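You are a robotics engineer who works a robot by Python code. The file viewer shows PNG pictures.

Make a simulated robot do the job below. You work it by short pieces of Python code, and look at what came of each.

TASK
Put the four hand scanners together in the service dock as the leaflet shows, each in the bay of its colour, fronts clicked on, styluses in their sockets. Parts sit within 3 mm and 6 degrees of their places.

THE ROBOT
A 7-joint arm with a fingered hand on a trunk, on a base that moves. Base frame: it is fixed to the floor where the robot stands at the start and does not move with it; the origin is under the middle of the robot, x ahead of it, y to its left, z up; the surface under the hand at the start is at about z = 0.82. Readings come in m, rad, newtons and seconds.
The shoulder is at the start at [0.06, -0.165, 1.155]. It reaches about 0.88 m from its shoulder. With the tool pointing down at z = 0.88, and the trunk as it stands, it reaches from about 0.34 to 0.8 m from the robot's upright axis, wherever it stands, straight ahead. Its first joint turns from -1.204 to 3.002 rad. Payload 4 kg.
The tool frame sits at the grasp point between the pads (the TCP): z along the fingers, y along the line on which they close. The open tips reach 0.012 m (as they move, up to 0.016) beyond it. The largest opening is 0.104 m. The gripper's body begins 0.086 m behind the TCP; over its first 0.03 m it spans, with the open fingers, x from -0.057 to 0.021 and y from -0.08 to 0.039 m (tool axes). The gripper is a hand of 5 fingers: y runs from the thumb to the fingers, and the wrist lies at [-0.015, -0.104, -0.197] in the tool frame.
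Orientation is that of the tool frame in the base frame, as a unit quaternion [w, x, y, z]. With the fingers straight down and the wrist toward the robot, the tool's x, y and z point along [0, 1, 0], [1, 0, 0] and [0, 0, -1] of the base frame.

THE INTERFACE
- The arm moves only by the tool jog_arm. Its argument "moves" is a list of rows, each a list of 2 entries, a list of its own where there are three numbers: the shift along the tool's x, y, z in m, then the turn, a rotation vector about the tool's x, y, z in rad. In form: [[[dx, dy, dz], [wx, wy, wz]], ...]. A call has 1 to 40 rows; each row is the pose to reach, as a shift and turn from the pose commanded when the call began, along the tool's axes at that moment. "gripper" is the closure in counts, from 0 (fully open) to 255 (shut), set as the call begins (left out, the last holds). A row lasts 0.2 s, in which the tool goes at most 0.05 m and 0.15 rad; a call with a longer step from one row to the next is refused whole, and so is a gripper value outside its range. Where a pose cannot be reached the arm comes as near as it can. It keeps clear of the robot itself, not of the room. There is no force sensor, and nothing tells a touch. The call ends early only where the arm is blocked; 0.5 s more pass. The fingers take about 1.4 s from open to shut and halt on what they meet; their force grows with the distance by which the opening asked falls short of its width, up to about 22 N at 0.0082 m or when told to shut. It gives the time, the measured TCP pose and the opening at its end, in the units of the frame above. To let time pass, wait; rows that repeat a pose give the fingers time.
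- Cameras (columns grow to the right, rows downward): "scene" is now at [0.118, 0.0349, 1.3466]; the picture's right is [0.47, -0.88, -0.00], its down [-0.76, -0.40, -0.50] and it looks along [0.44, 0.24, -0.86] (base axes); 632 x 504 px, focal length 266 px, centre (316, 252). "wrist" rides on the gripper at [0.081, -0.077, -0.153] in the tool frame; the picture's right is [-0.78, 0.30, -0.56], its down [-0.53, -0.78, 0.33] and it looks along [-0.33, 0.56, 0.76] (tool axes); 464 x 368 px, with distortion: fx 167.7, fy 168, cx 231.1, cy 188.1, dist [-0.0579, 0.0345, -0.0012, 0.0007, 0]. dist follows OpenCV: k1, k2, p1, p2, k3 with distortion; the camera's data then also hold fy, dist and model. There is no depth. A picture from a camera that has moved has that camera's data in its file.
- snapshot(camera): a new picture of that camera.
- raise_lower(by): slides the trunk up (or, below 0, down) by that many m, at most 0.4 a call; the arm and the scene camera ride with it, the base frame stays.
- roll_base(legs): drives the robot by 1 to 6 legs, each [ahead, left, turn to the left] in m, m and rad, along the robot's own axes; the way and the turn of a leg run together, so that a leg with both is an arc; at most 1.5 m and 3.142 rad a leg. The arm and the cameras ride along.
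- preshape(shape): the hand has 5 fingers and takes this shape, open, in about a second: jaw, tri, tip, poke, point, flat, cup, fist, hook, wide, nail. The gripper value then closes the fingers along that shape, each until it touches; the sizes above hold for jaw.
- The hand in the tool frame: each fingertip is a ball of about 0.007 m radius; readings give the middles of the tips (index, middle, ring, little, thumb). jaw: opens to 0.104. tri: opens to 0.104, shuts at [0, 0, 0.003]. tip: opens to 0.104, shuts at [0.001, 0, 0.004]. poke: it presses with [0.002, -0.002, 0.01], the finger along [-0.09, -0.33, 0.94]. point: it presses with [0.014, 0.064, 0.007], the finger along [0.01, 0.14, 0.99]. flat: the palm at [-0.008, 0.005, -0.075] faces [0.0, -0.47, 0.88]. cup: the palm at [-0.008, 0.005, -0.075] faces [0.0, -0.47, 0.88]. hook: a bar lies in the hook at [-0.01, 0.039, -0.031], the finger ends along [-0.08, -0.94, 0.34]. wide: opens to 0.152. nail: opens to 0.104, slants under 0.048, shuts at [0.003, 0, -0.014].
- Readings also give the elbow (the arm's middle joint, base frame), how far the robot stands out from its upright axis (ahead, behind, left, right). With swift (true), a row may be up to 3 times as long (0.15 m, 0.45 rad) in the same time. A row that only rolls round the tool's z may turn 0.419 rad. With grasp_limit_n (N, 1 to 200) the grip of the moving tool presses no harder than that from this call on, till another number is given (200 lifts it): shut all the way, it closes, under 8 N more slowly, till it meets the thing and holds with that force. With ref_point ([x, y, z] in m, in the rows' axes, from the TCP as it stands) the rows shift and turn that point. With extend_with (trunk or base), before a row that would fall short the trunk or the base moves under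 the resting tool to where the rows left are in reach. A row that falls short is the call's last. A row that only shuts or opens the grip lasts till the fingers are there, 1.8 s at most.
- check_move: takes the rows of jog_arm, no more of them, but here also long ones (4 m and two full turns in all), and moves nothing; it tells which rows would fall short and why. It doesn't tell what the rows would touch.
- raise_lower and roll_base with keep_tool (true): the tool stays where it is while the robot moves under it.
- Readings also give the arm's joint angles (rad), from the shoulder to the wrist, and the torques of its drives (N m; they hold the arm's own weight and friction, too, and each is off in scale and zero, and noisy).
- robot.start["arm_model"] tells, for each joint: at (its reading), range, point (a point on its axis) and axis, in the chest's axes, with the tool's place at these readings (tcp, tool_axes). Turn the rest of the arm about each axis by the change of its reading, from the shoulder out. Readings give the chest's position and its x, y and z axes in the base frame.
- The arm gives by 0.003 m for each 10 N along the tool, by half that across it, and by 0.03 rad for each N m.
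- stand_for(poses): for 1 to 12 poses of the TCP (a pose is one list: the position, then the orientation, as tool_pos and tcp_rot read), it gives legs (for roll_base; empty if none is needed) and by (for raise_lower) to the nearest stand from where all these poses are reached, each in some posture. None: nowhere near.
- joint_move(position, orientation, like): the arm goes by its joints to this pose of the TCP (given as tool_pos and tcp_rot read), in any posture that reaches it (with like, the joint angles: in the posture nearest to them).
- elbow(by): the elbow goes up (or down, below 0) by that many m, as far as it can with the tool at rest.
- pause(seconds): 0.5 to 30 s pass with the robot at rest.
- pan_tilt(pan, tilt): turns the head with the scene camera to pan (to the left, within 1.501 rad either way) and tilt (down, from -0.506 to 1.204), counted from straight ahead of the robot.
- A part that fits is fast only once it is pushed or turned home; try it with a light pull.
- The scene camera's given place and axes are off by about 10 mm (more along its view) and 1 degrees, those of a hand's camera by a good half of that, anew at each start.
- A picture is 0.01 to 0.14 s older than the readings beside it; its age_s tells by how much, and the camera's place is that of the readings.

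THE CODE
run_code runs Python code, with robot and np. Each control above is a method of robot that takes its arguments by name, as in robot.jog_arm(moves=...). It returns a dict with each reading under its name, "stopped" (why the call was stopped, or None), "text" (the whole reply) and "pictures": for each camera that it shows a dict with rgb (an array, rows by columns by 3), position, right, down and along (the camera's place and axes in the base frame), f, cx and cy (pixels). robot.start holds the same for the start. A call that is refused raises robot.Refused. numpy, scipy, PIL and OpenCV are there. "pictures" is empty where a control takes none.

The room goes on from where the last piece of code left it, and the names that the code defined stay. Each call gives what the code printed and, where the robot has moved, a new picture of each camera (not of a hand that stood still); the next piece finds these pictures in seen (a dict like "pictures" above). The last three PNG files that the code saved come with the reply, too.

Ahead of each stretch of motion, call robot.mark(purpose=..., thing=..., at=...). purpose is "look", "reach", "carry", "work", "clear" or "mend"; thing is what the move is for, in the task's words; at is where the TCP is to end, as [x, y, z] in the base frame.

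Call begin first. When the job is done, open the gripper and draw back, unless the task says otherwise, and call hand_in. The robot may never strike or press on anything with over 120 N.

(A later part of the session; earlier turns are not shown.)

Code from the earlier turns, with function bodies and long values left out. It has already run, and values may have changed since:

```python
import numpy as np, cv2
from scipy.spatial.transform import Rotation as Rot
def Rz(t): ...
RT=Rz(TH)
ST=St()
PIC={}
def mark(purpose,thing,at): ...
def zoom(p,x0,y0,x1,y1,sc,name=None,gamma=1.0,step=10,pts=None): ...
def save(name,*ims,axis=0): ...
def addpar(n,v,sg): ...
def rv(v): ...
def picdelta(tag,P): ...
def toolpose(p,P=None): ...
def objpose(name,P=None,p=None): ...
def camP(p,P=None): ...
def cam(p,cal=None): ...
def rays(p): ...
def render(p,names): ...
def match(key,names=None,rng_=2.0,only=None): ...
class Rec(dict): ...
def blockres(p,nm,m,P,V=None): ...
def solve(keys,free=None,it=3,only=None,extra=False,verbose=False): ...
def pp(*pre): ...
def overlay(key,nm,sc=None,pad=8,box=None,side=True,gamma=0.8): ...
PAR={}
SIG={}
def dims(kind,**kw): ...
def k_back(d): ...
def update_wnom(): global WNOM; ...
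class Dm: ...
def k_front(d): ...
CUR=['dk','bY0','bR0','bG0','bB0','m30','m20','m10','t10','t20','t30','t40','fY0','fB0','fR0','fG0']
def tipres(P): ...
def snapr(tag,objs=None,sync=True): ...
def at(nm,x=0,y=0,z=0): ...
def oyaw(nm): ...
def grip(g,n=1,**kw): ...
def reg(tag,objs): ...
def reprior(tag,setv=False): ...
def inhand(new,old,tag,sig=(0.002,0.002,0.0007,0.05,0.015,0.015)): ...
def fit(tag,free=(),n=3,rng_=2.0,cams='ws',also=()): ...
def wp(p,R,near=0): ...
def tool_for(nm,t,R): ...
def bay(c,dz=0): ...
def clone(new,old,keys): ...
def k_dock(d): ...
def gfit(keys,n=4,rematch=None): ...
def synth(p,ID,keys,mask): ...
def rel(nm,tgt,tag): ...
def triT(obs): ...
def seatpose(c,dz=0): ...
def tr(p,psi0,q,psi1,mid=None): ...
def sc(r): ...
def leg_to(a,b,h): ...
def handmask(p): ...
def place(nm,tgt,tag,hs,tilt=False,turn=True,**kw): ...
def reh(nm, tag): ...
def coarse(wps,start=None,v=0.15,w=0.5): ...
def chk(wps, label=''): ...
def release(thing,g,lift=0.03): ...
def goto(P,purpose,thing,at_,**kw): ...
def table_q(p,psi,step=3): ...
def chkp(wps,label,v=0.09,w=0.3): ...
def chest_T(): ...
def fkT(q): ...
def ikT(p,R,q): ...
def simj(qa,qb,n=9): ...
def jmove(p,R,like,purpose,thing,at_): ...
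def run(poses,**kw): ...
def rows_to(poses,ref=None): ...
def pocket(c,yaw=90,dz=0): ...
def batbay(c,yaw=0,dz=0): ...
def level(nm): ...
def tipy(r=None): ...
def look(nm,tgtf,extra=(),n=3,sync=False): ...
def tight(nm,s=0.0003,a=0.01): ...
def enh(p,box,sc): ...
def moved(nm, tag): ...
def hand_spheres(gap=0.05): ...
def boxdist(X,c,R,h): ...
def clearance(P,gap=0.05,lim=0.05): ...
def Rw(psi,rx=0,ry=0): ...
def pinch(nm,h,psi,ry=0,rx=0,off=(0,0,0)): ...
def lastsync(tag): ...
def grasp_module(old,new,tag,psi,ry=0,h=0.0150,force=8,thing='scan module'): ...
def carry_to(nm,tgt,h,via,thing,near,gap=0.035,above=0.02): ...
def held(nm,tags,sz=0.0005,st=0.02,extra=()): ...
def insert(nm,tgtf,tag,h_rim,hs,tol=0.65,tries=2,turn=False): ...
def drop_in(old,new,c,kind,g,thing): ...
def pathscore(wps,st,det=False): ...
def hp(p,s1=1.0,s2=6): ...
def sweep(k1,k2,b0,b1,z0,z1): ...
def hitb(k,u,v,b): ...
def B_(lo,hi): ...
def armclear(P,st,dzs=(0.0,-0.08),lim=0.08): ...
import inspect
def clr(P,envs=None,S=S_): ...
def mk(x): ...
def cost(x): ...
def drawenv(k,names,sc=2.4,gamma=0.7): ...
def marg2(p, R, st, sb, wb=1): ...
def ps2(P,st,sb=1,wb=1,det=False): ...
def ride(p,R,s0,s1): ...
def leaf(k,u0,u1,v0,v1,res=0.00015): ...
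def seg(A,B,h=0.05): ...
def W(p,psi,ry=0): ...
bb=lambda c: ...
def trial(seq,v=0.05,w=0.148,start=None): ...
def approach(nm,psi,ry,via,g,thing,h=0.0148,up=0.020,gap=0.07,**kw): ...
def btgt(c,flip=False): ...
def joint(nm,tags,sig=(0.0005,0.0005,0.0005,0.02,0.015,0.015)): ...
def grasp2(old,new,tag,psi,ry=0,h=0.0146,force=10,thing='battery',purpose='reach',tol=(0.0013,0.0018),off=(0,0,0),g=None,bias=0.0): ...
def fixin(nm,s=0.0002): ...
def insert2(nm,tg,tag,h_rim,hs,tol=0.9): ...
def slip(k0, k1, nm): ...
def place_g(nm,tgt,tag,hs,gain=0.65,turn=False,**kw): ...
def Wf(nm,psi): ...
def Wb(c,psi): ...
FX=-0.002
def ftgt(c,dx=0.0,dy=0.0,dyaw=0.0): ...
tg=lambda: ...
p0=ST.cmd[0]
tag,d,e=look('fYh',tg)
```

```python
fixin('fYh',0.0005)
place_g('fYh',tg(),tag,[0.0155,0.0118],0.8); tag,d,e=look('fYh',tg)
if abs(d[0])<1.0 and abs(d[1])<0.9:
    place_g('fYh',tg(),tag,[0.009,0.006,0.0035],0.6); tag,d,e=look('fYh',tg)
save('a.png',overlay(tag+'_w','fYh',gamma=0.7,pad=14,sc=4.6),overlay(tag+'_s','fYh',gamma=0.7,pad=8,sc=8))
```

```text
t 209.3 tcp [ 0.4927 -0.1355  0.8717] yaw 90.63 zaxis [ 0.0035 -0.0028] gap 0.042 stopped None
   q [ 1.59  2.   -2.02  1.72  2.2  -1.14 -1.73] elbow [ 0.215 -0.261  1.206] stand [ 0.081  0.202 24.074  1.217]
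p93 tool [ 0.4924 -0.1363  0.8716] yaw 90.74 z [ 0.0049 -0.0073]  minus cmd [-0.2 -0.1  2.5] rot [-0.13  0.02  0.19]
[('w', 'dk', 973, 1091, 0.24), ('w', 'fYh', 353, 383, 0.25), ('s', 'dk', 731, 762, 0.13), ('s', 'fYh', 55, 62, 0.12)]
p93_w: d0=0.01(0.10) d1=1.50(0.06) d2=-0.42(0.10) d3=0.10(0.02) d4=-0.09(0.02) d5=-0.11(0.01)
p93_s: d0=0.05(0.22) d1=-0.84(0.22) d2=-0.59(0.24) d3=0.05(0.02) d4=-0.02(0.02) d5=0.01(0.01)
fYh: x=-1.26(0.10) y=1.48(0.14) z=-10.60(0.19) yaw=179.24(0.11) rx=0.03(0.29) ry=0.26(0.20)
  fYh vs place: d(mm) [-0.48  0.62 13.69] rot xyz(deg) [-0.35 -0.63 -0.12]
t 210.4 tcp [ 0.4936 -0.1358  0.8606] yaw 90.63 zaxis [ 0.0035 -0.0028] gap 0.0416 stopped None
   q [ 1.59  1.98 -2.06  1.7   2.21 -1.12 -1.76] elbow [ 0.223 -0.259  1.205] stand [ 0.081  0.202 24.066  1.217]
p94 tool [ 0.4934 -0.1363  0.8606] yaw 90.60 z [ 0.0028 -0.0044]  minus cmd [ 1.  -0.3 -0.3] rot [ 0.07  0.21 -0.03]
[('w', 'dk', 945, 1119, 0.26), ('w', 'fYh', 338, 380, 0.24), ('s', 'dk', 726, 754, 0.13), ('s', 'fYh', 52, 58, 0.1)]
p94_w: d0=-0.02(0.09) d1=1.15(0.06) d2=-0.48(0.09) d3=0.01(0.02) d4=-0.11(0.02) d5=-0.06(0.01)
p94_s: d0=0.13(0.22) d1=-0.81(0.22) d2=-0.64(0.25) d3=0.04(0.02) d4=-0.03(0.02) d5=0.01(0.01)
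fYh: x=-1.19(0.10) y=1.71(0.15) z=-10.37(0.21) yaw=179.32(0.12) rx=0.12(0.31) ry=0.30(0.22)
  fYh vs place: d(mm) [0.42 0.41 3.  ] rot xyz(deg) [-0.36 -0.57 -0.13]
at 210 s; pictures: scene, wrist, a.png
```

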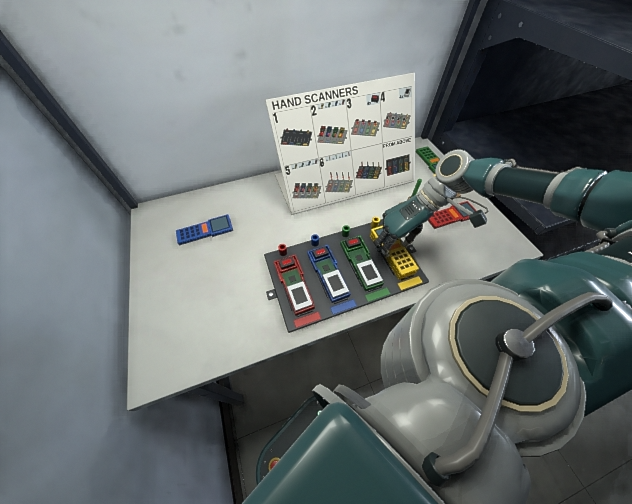

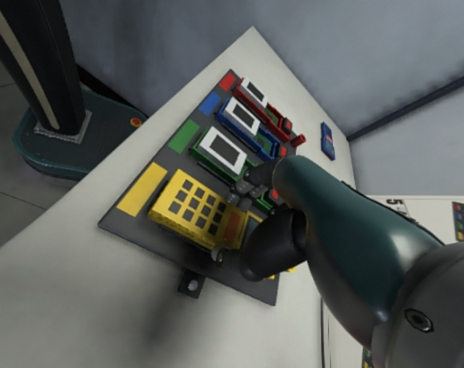

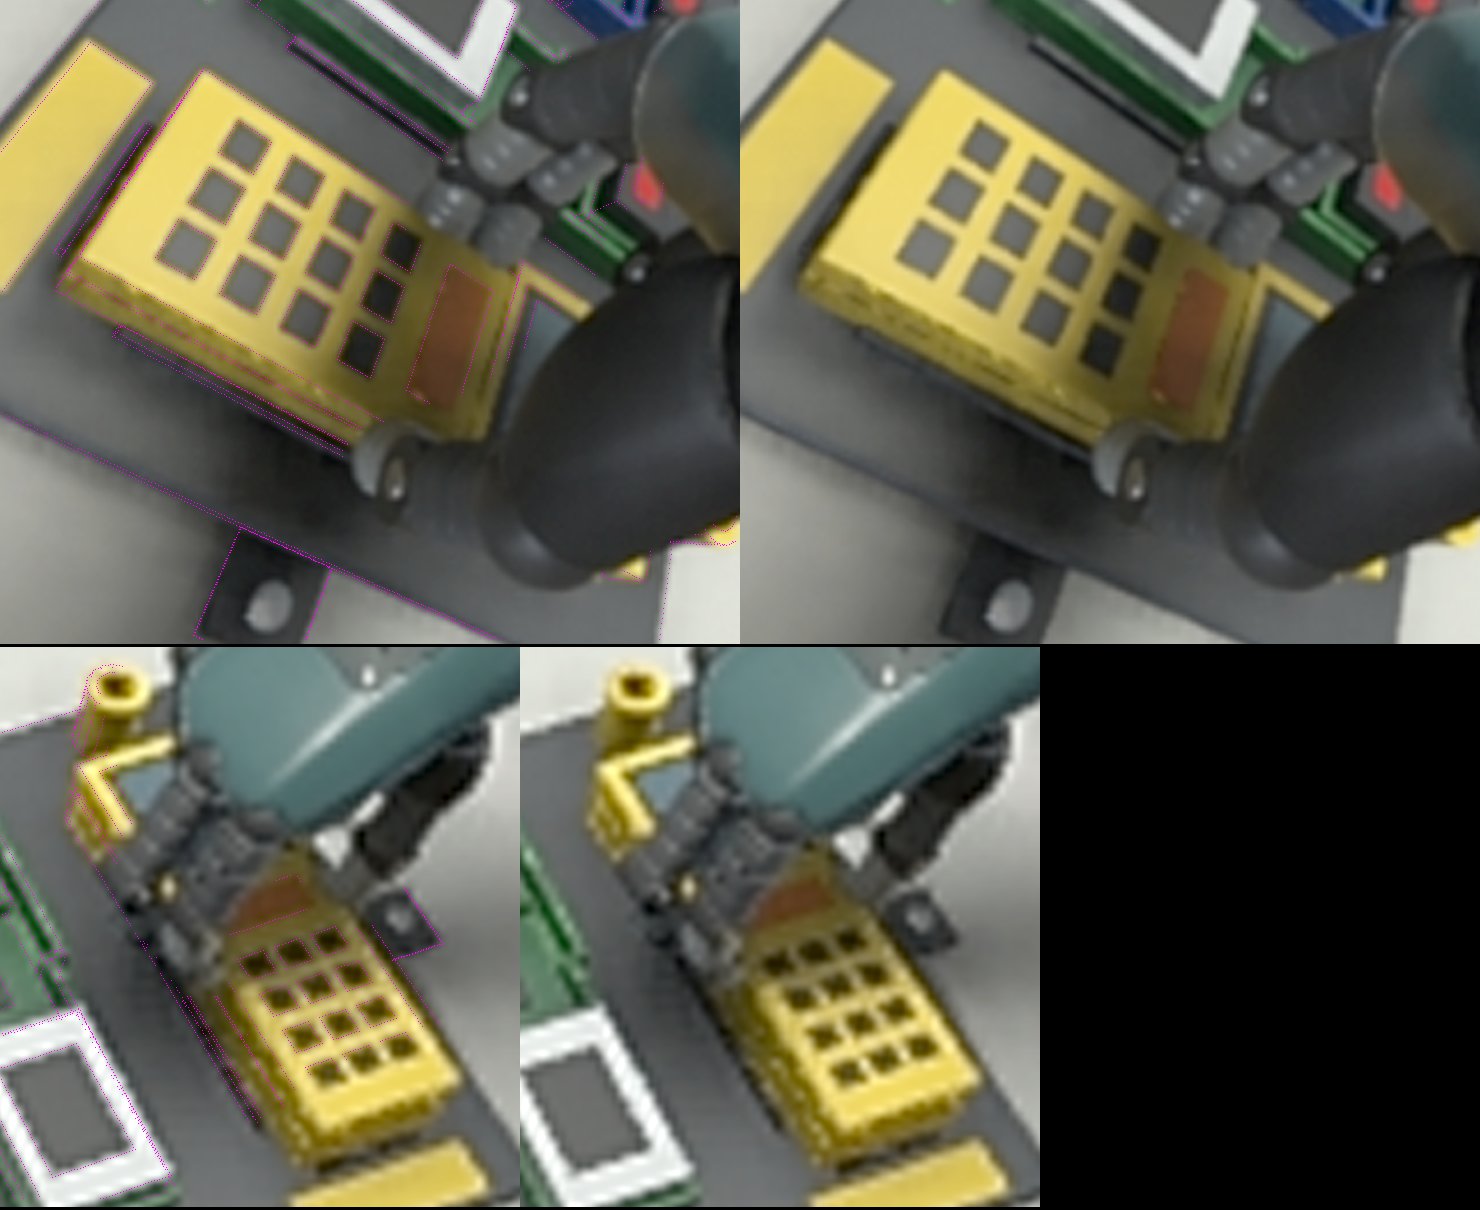

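```python
tg=lambda:ftgt('Y')
mark('work','yellow front (press home)',at('bY',0,0,0.025))
t_pre=tag
place_g('fYh',tg(),tag,[0.001,-0.001,-0.003,-0.005],0.5,grasp_limit_n=22)
fixin('fYh',0.0015); SIG['fYh.ry']=SIG['fYh.rx']=0.04
tag,d,e=look('fYh',tg)
print(ST.r['fingertips']); print(PIC[t_pre+'_w']['r']['joint torques'],ST.r['joint torques'])
save('a.png',overlay(tag+'_w','fYh',gamma=0.7,pad=14,sc=4.6),overlay(tag+'_s','fYh',gamma=0.7,pad=8,sc=8))
```

```text
t 211.7 tcp [ 0.4944 -0.1372  0.8575] yaw 90.74 zaxis [ 0.0059 -0.0013] gap 0.0399 stopped None
   q [ 1.6   1.97 -2.08  1.68  2.22 -1.11 -1.78] elbow [ 0.223 -0.26   1.2  ] stand [ 0.079  0.202 24.05   1.218]
p95 tool [ 0.4943 -0.1373  0.8574] yaw 90.74 z [ 0.0052 -0.002 ]  minus cmd [ 1.1 -1.6  5.2] rot [ 0.13 -0.03  0.2 ]
[('w', 'dk', 954, 1126, 0.26), ('w', 'fYh', 227, 352, 0.83), ('s', 'dk', 727, 752, 0.13), ('s', 'fYh', 49, 54, 0.22)]
p95_w: d0=-0.38(0.09) d1=1.05(0.06) d2=-0.09(0.10) d3=0.03(0.02) d4=-0.14(0.02) d5=-0.04(0.01)
p95_s: d0=0.10(0.22) d1=-0.86(0.21) d2=-0.68(0.25) d3=0.05(0.02) d4=-0.03(0.02) d5=0.01(0.01)
fYh: x=-2.22(0.17) y=1.67(0.22) z=-10.13(0.29) yaw=179.03(0.17) rx=-0.32(0.67) ry=0.57(0.32)
  fYh vs place: d(mm) [ 1.67 -0.45  0.33] rot xyz(deg) [ 0.24 -1.   -0.26]
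[[0.0078, 0.0276, 0.0043], [-0.0089, 0.0271, 0.0034], [-0.0249, -0.0038, -0.0655], [-0.0373, -0.0064, -0.07], [0.0016, -0.0289, 0.0022]]
[0.77, -1.54, 6.25, -0.11, 0.76, -0.03, -0.02] [-0.67, -2.14, 3.51, -0.65, -0.24, 0.8, -0.16]
at 212 s; pictures: scene, wrist, a.png
```

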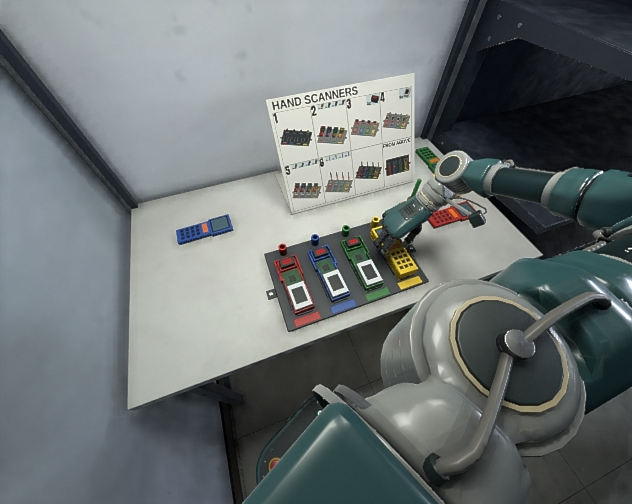

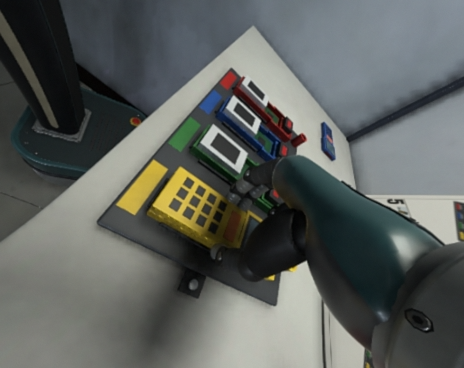

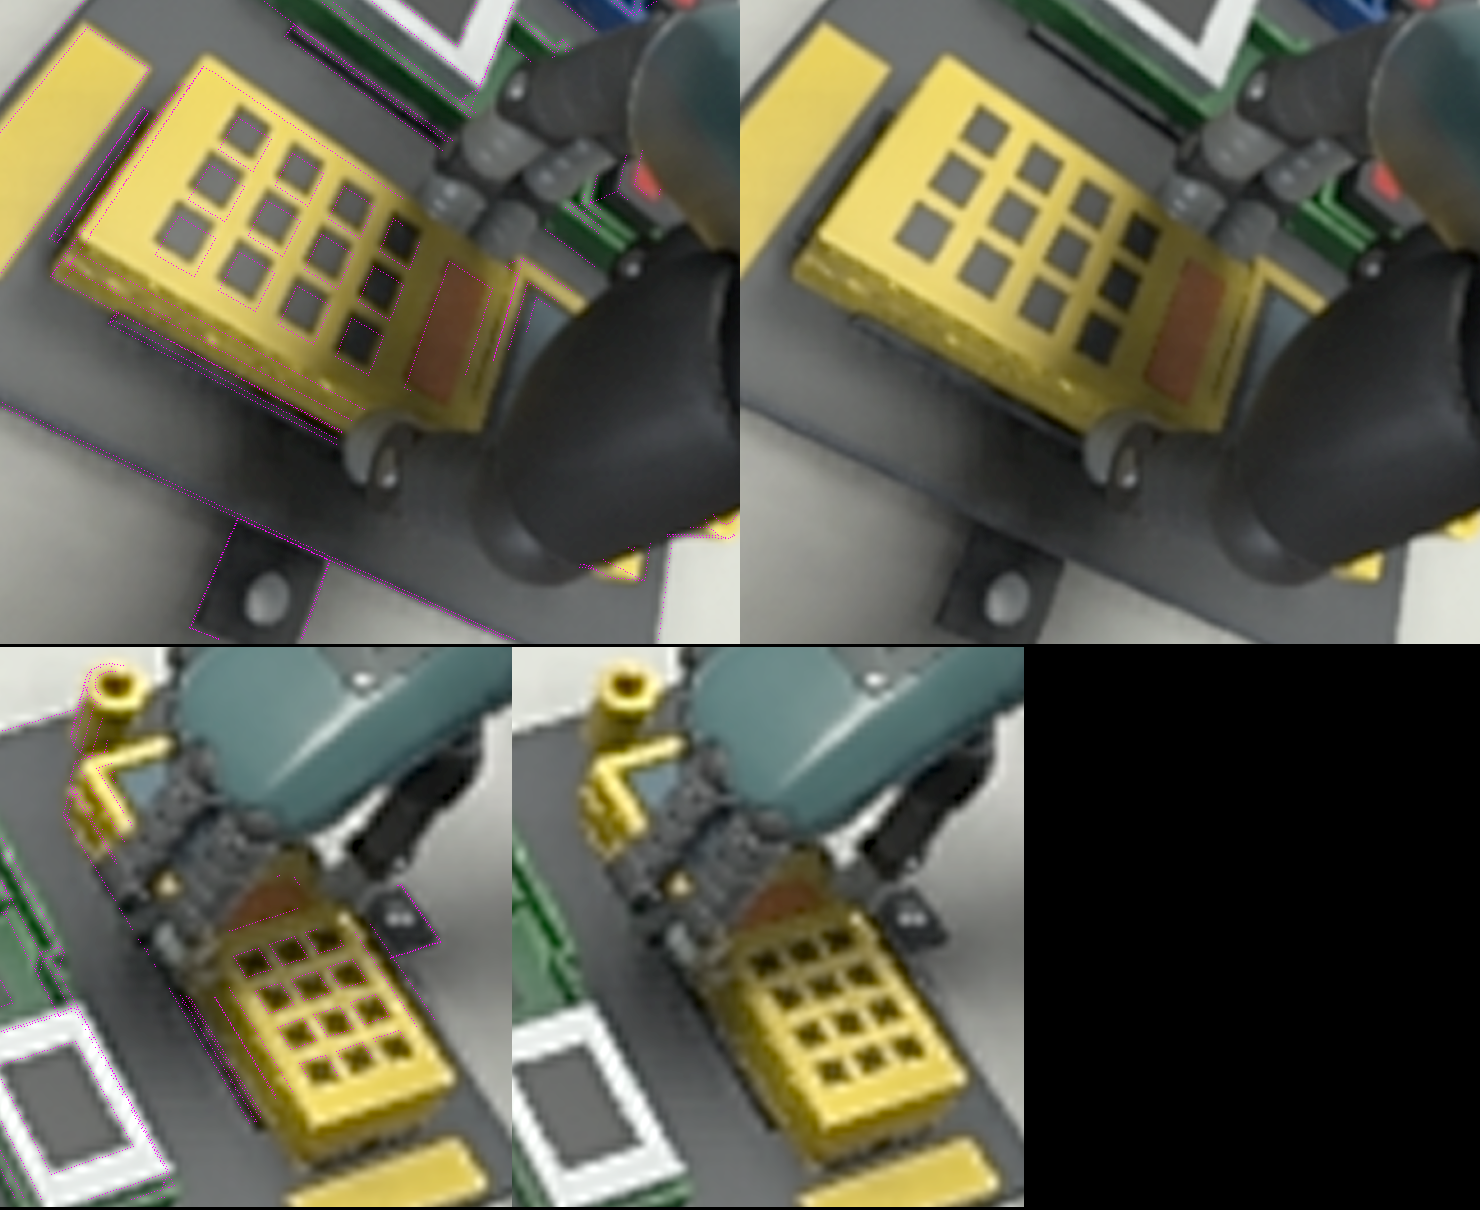

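```python
def refit(nm,tag,extra=(),rs=(4,3,2,1.5)):
    ks=[tag+'_w',tag+'_s']
    for r_ in rs:
        for k in ks: match(k,rng_=r_)
        s_=solve(ks,free=ks+[nm]+list(extra),it=2)
    print([(x[0][-1],)+x[1:] for x in s_ if x[1] in [nm]+list(extra)]); pp(nm,*extra)
fixin('fYh',0.003); SIG['fYh.ry']=SIG['fYh.rx']=0.04; SIG['fYh.yaw']=0.03
PAR['fYh.y']-=0.001; PAR['fYh.x']+=0.002
refit('fYh',tag); rel('fYh',tg(),tag)
AM=robot.start['arm_model']; print(type(AM), AM.keys() if isinstance(AM,dict) else AM[0])
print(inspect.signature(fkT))
save('a.png',overlay(tag+'_w','fYh',gamma=0.7,pad=14,sc=4.6),overlay(tag+'_s','fYh',gamma=0.7,pad=8,sc=8))
```

```text
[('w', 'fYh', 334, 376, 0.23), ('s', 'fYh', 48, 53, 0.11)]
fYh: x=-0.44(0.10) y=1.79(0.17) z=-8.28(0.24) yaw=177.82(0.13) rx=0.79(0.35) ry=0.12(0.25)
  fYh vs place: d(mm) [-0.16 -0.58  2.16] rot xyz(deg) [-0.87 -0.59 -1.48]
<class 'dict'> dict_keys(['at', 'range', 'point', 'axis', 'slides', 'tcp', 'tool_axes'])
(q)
at 212 s; pictures: a.png
```

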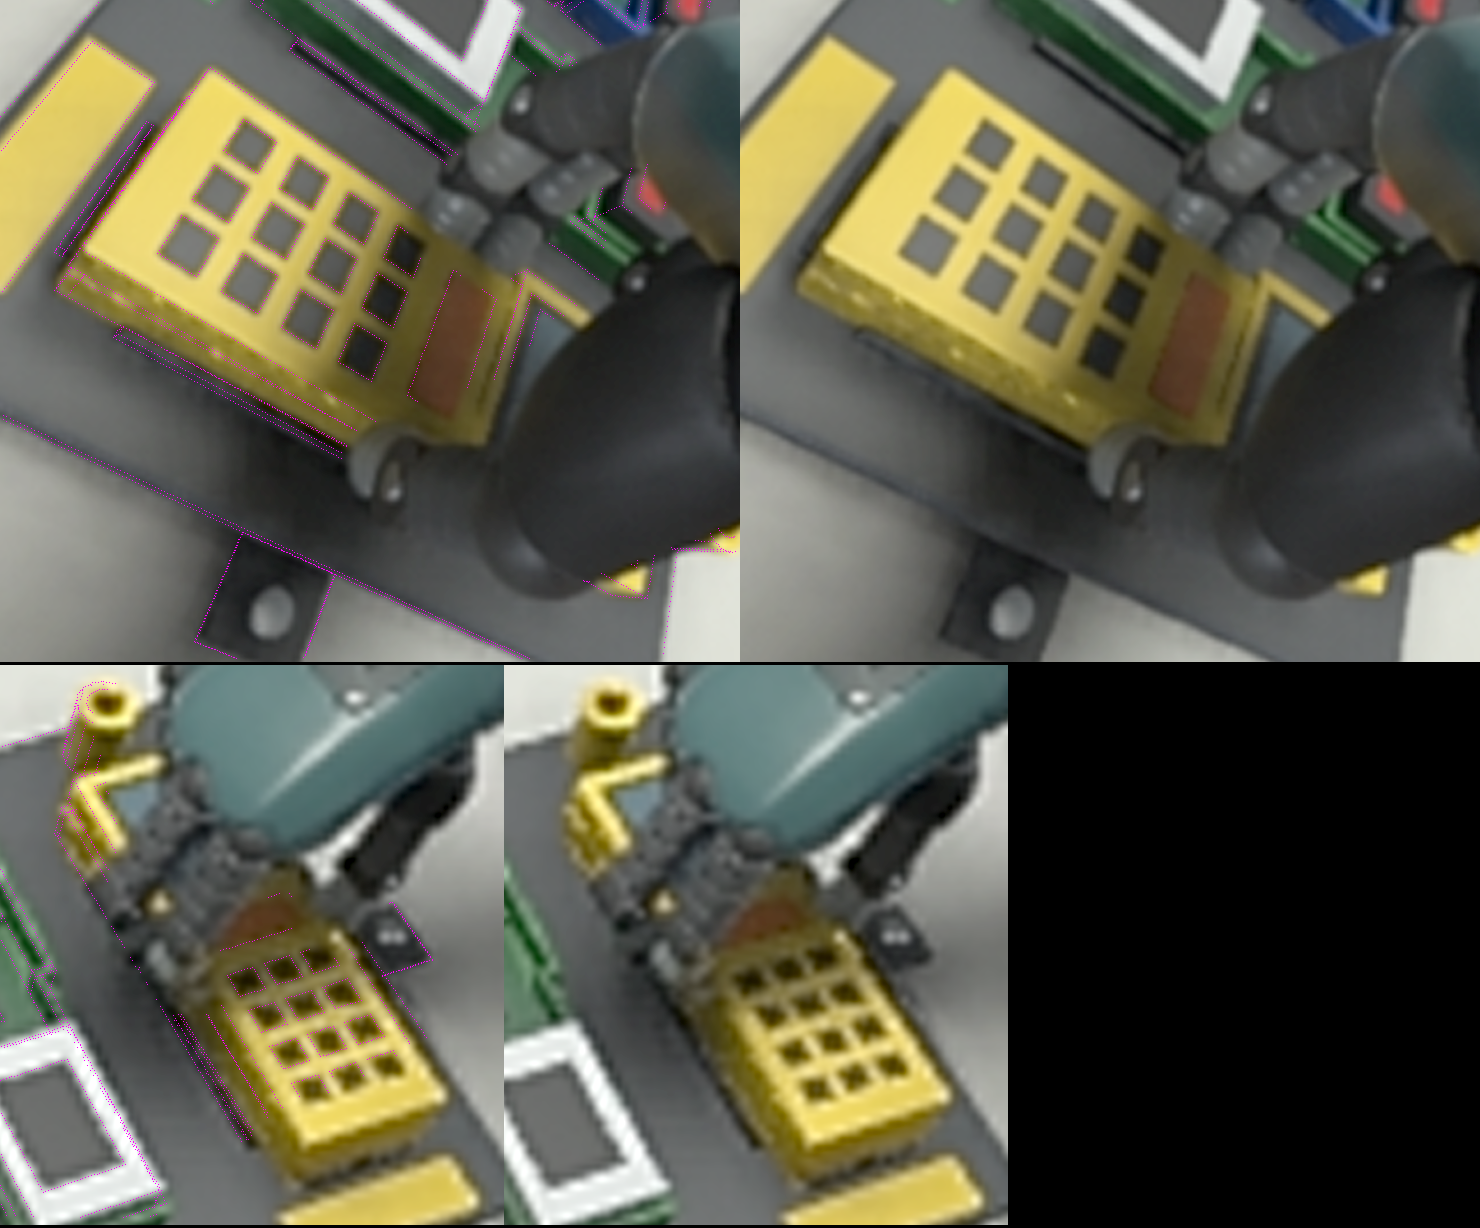

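```python
def jac(r):
    q=np.array(r['joint angles']); q0=np.array(AM['at']); Pn=np.array(AM['point']); Ax=np.array(AM['axis']); R=np.eye(3); t=np.zeros(3); ps=[];zs=[]
    for i in range(7):
        p=R@Pn[i]+t; z=R@Ax[i]; ps.append(p); zs.append(z); Ri=Rot.from_rotvec(z*(q[i]-q0[i])).as_matrix(); R=Ri@R; t=Ri@(t-p)+p
    tcp=R@np.array(AM['tcp'])+t; C=RT.T@np.array(r['chest axes']).T
    return np.array([np.r_[C@np.cross(z,tcp-p),C@z] for p,z in zip(ps,zs)])
def force(r0,r1):
    dt=np.array(r1['joint torques'])-r0['joint torques']; J=jac(r1); w=1/np.array([0.8,0.8,0.6,0.6,0.15,0.15,0.1])
    A=np.r_[J*w[:,None],np.diag([1/6,1/6,0,1/0.1,1/0.1,1/0.1])]; b=np.r_[dt*w,np.zeros(6)]
    F=np.linalg.lstsq(A,b,rcond=None)[0]; print('force on the part (N)',F[:3].round(1),'torque',F[3:].round(2),' z-levers',J[:,2].round(2),'dtau',dt.round(2)); return F
force(PIC[t_pre+'_w']['r'],ST.r)
save('a.png',*[zoom(PIC[k],140,195,230,262,7.5,gamma=0.9) for k in ('p94_w','p95_w')],axis=1)
save('b.png',*[zoom(PIC[k],366,215,428,288,10,gamma=0.9) for k in ('p94_s','p95_s')],axis=1)
```

```text
force on the part (N) [  2.1   0.8 -12.3] torque [-0.01  0.01 -0.01]  z-levers [ 0.18 -0.01  0.29  0.06  0.09 -0.03  0.01] dtau [-1.44 -0.6  -2.74 -0.54 -1.    0.83 -0.14]
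at 212 s; pictures: a.png, b.png
```

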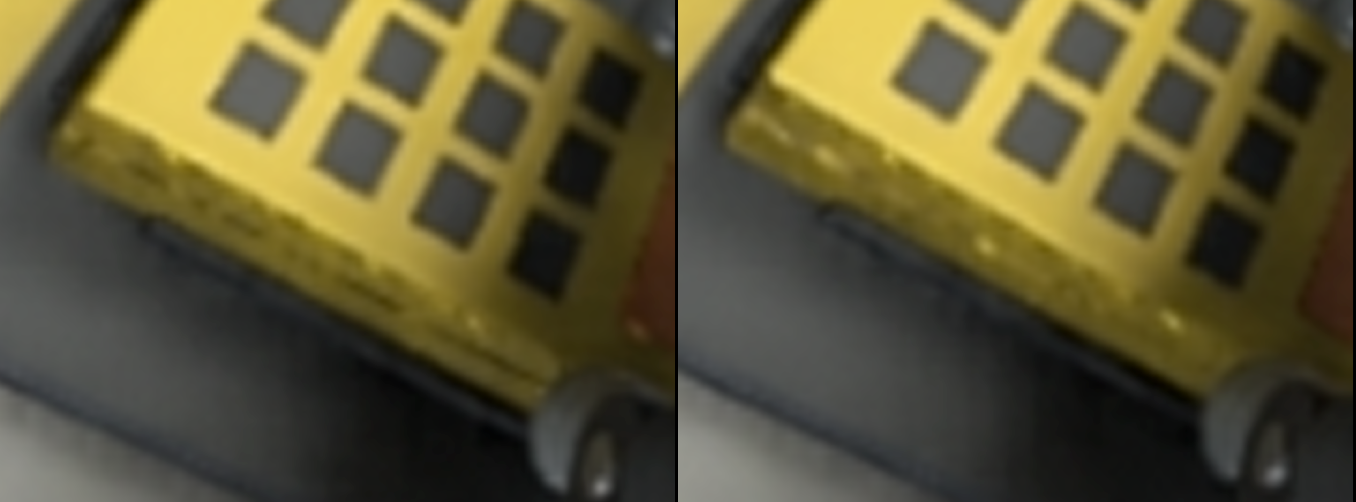

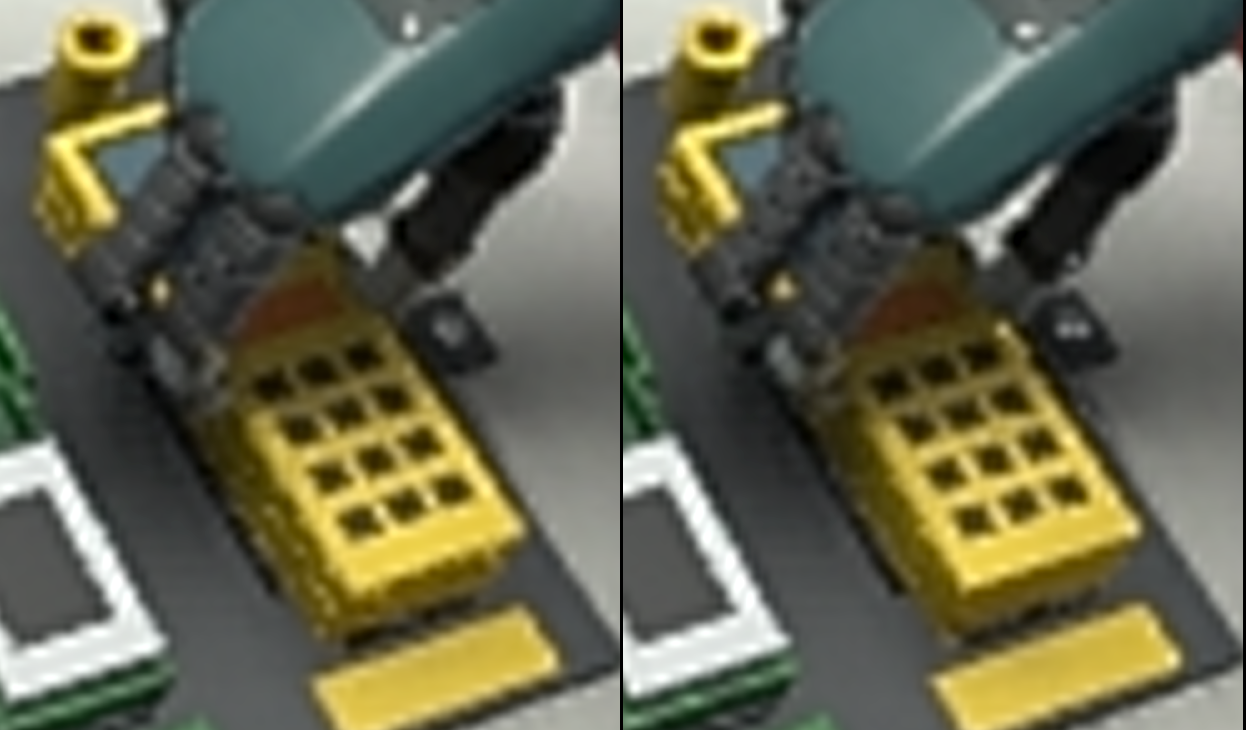

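```python
def nudge(ds,**kw):
    # shift along table axes from the commanded pose
    p0,R0_=ST.cmd; return run([(p0+np.array(d_,float),R0_) for d_ in ds],**kw)
nudge([(0,0,-0.0018),(0,0,-0.0035)])
fixin('fYh',0.003); SIG['fYh.ry']=SIG['fYh.rx']=0.04; SIG['fYh.yaw']=0.03
tag=look('fYh',None); refit('fYh',tag); rel('fYh',tg(),tag); force(PIC[t_pre+'_w']['r'],ST.r); print(ST.r['fingertips'])
save('a.png',overlay(tag+'_w','fYh',gamma=0.7,pad=14,sc=4.6),overlay(tag+'_s','fYh',gamma=0.7,pad=8,sc=8))
```

```text
t 212.3 tcp [ 0.494  -0.1363  0.8577] yaw 90.74 zaxis [0.0082 0.0003] gap 0.04 stopped None
   q [ 1.6   1.97 -2.08  1.68  2.23 -1.11 -1.78] elbow [ 0.229 -0.259  1.205] stand [ 0.079  0.202 24.058  1.218]
p96 tool [ 0.4942 -0.1367  0.8571] yaw 90.70 z [ 0.0089 -0.0019]  minus cmd [ 1.  -1.   8.4] rot [ 0.14 -0.24  0.16]
[('w', 'dk', 955, 1123, 0.25), ('w', 'fYh', 338, 378, 0.25), ('s', 'dk', 703, 745, 0.13), ('s', 'fYh', 42, 48, 0.09)]
p96_w: d0=-0.47(0.09) d1=1.08(0.06) d2=0.31(0.09) d3=0.00(0.02) d4=-0.06(0.02) d5=-0.08(0.01)
p96_s: d0=0.18(0.22) d1=-0.87(0.22) d2=-0.73(0.25) d3=0.05(0.02) d4=-0.02(0.02) d5=0.01(0.01)
fYh: x=-0.45(0.11) y=2.14(0.18) z=-7.60(0.25) yaw=177.72(0.14) rx=0.87(0.35) ry=0.48(0.27)
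[('w', 'fYh', 345, 384, 0.26), ('s', 'fYh', 43, 49, 0.08)]
fYh: x=-0.53(0.10) y=2.14(0.19) z=-7.32(0.25) yaw=177.63(0.15) rx=0.70(0.35) ry=0.89(0.27)
  fYh vs place: d(mm) [ 0.01 -0.61  2.73] rot xyz(deg) [-0.77 -1.48 -1.74]
force on the part (N) [  2.3   3.1 -22.9] torque [-0.    0.   -0.01]  z-levers [ 0.18 -0.01  0.29  0.06  0.09 -0.03  0.01] dtau [-3.09 -1.28 -5.72 -0.32 -1.53  1.14 -0.23]
[[0.0084, 0.0276, 0.0037], [-0.0089, 0.0271, 0.0034], [-0.0249, -0.0038, -0.0655], [-0.0373, -0.0064, -0.07], [0.0008, -0.0301, 0.0032]]
at 212 s; pictures: scene, wrist, a.png
```

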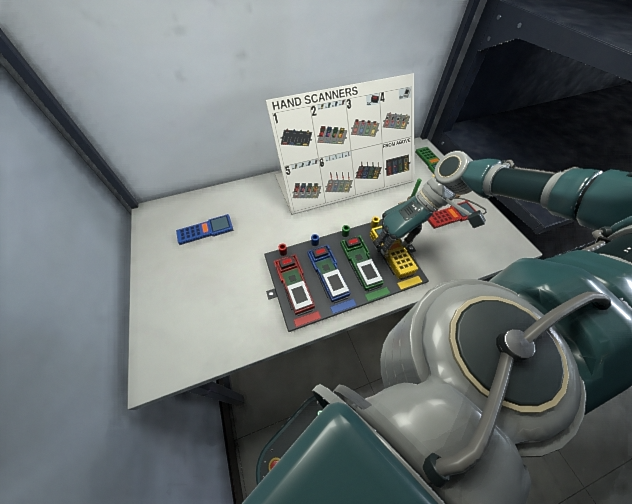

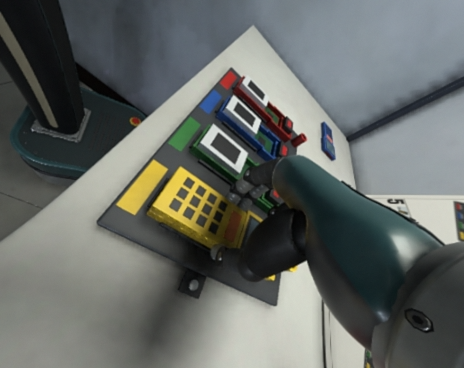

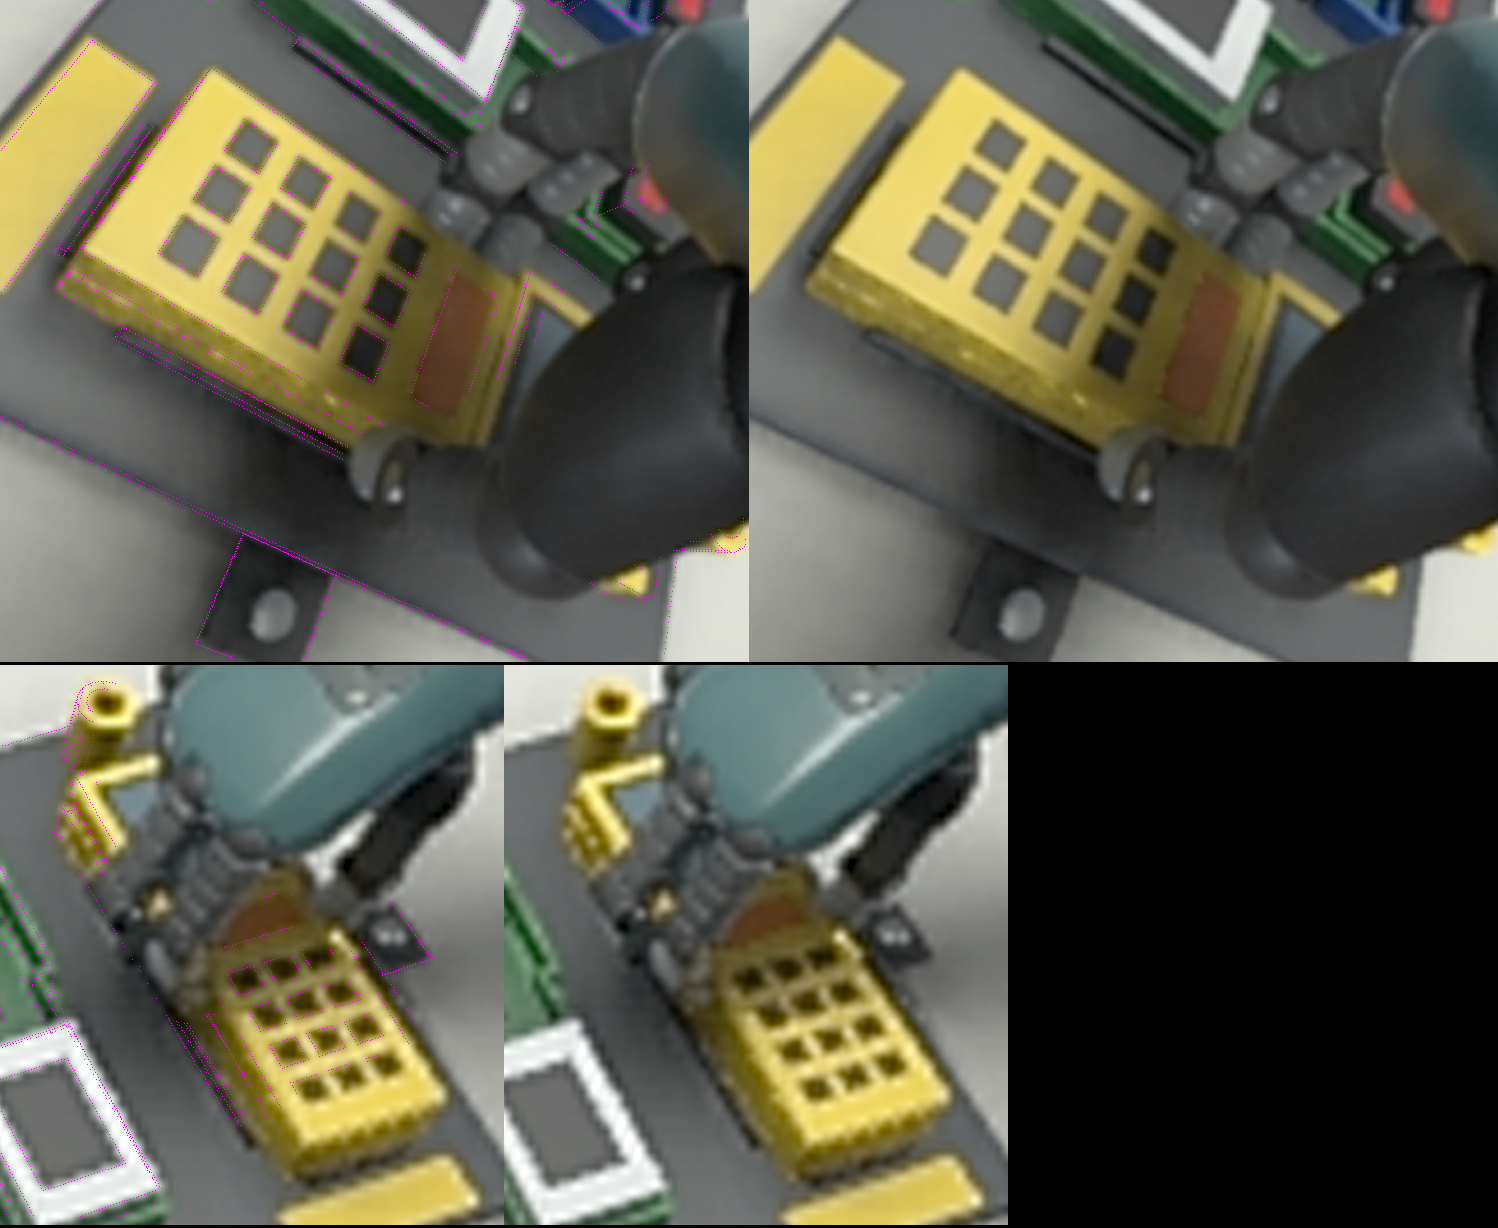

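```python
pp('bY'); sv={k:PAR[k] for k in PAR if k.startswith('bY.')}
moved('bY','p95') ; 
refit('fYh','p96',extra=['bY'],rs=(2,2,1.5)); rel('fYh',tg(),'p96')
save('a.png',overlay('p96_s','fYh',gamma=0.8,box=(366,215,428,288),sc=11))
save('b.png',overlay('p96_w','fYh',gamma=0.8,box=(138,195,222,262),sc=8))
save('c.png',*[zoom(PIC[k],366,218,392,246,14,gamma=1.0) for k in ('p88_s','p94_s','p95_s','p96_s')],axis=1)
```

```text
bY: x=0.14(0.03) y=-135.08(0.03) yaw=0.41(0.02)
[('w', 'fYh', 345, 383, 0.27), ('s', 'fYh', 43, 49, 0.08)]
fYh: x=-0.54(0.11) y=2.16(0.19) z=-7.25(0.24) yaw=177.59(0.15) rx=0.67(0.35) ry=0.98(0.27)
bY: x=0.14(0.03) y=-135.08(0.03) yaw=0.41(0.02)
  fYh vs place: d(mm) [ 0.03 -0.63  2.8 ] rot xyz(deg) [-0.74 -1.57 -1.78]
at 212 s; pictures: a.png, b.png, c.png
```

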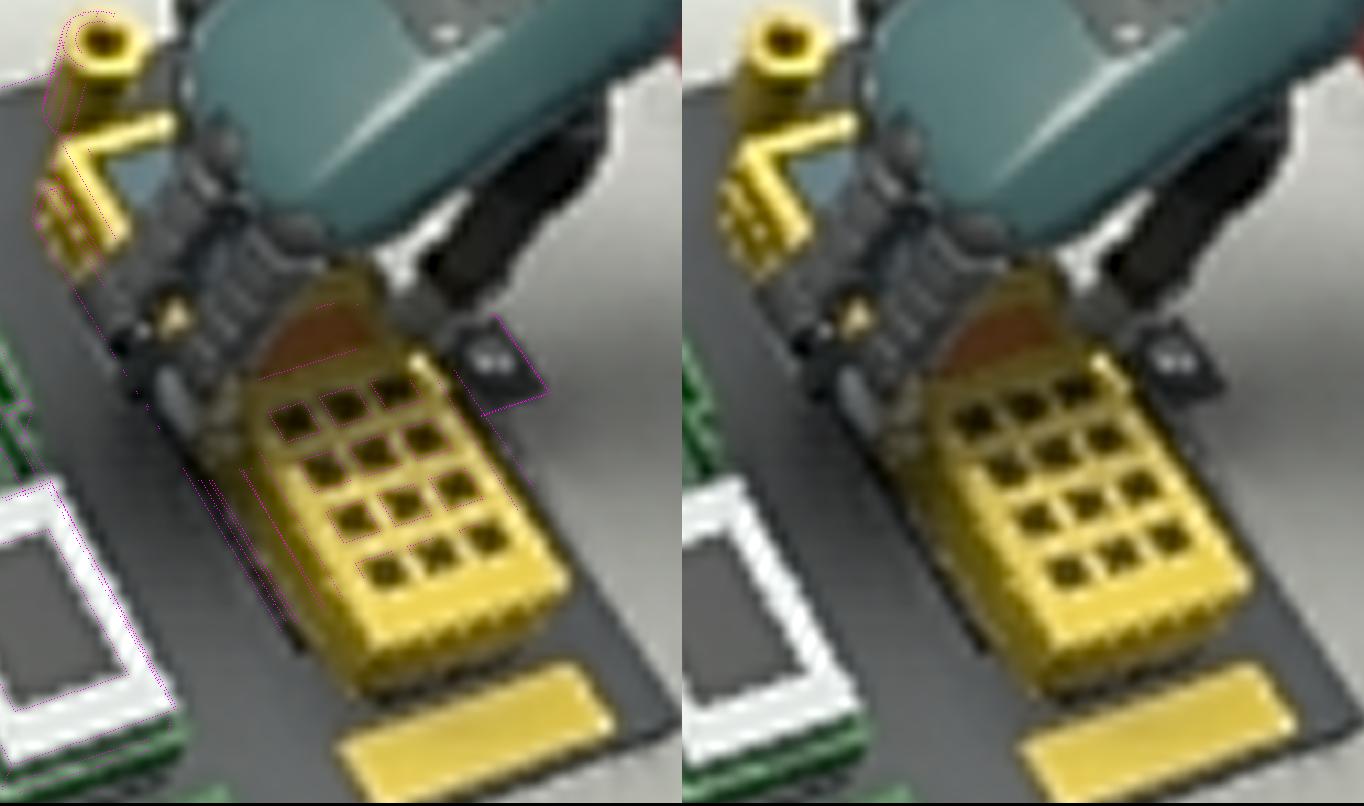

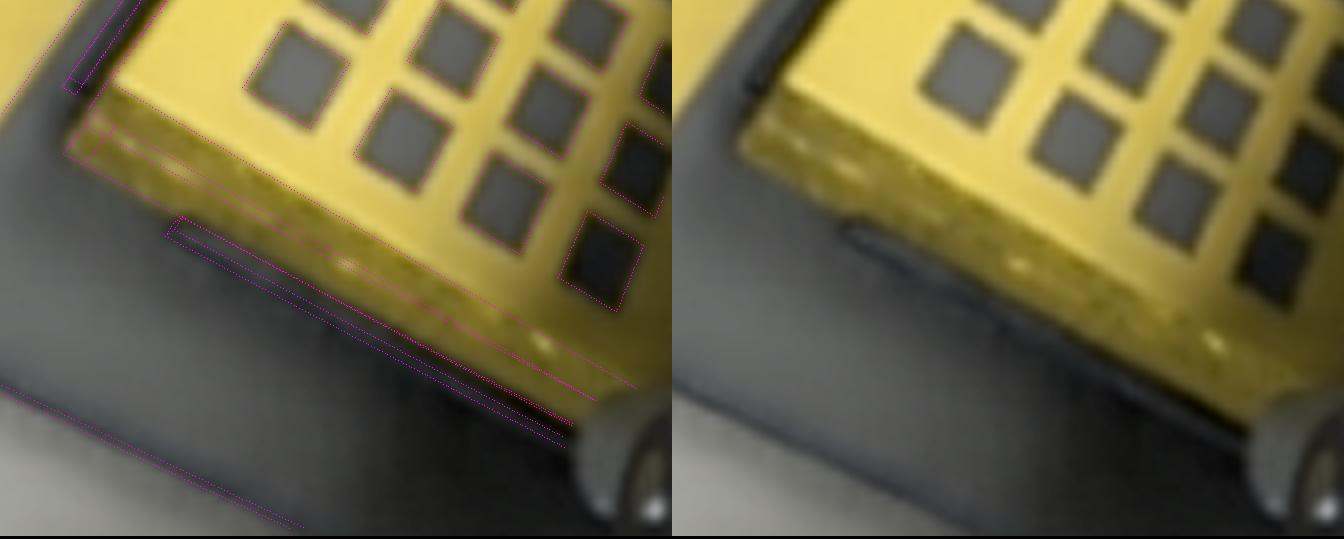

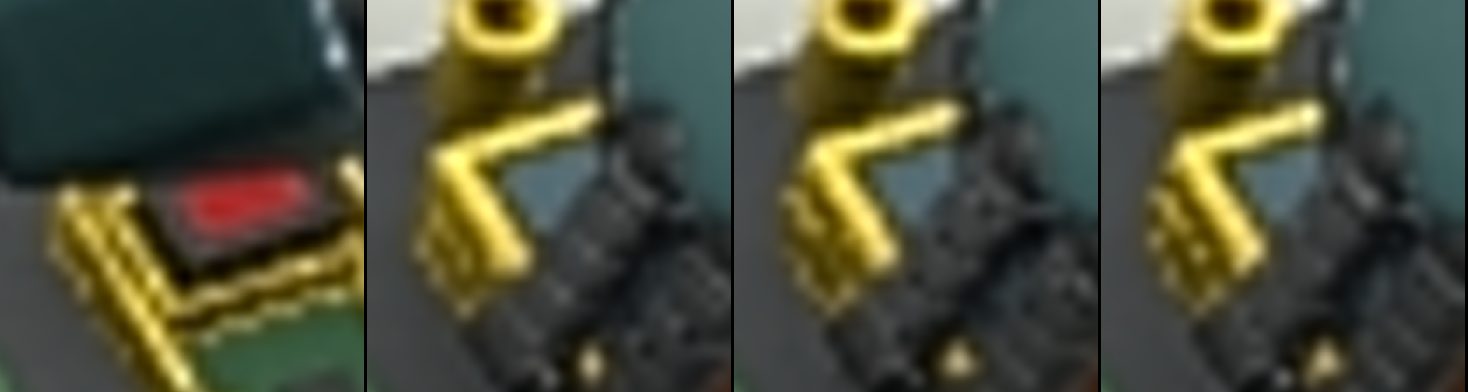

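```python
mark('work','yellow front (light pull)',at('bY',0,0,0.029))
nudge([(0,0,0.004),(0,0,0.008),(0,0,0.011),(0,0,0.0128)])
fixin('fYh',0.003); SIG['fYh.ry']=SIG['fYh.rx']=0.04; SIG['fYh.yaw']=0.03
tag=look('fYh',None); refit('fYh',tag); rel('fYh',tg(),tag); force(PIC[t_pre+'_w']['r'],ST.r)
save('a.png',overlay(tag+'_s','fYh',gamma=0.8,box=(366,215,428,288),sc=11))
save('b.png',overlay(tag+'_w','fYh',gamma=0.8,box=(138,195,222,262),sc=8))
```

```text
t 213.4 tcp [ 0.4952 -0.1366  0.8608] yaw 90.52 zaxis [ 0.0031 -0.0048] gap 0.0396 stopped None
   q [ 1.59  1.98 -2.06  1.69  2.22 -1.12 -1.76] elbow [ 0.225 -0.26   1.206] stand [ 0.083  0.201 24.099  1.217]
p97 tool [ 0.4948 -0.1371  0.8609] yaw 90.66 z [ 0.0045 -0.0047]  minus cmd [ 1.6 -1.3 -0.6] rot [-0.02  0.01  0.11]
[('w', 'dk', 912, 1116, 0.22), ('w', 'fYh', 315, 361, 0.3), ('s', 'dk', 718, 751, 0.13), ('s', 'fYh', 47, 50, 0.2)]
p97_w: d0=0.44(0.09) d1=1.46(0.06) d2=-1.43(0.09) d3=0.01(0.02) d4=-0.07(0.02) d5=-0.07(0.01)
p97_s: d0=0.15(0.22) d1=-0.83(0.22) d2=-0.65(0.25) d3=0.05(0.02) d4=-0.02(0.02) d5=0.02(0.01)
fYh: x=-1.12(0.10) y=2.17(0.19) z=-8.15(0.20) yaw=177.25(0.15) rx=0.22(0.37) ry=3.02(0.23)
[('w', 'fYh', 314, 363, 0.31), ('s', 'fYh', 46, 49, 0.2)]
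fYh: x=-1.11(0.10) y=2.24(0.18) z=-8.12(0.20) yaw=177.20(0.14) rx=0.24(0.37) ry=3.02(0.23)
  fYh vs place: d(mm) [ 1.46 -0.76  4.61] rot xyz(deg) [-0.41 -3.37 -2.2 ]
force on the part (N) [-0.6 -1.1  2.9] torque [-0.02 -0.01 -0.02]  z-levers [ 0.18 -0.01  0.29  0.06  0.09 -0.03  0.01] dtau [-0.54  1.28  1.1   0.7   0.01 -0.09  0.08]
at 214 s; pictures: scene, wrist, a.png, b.png
```

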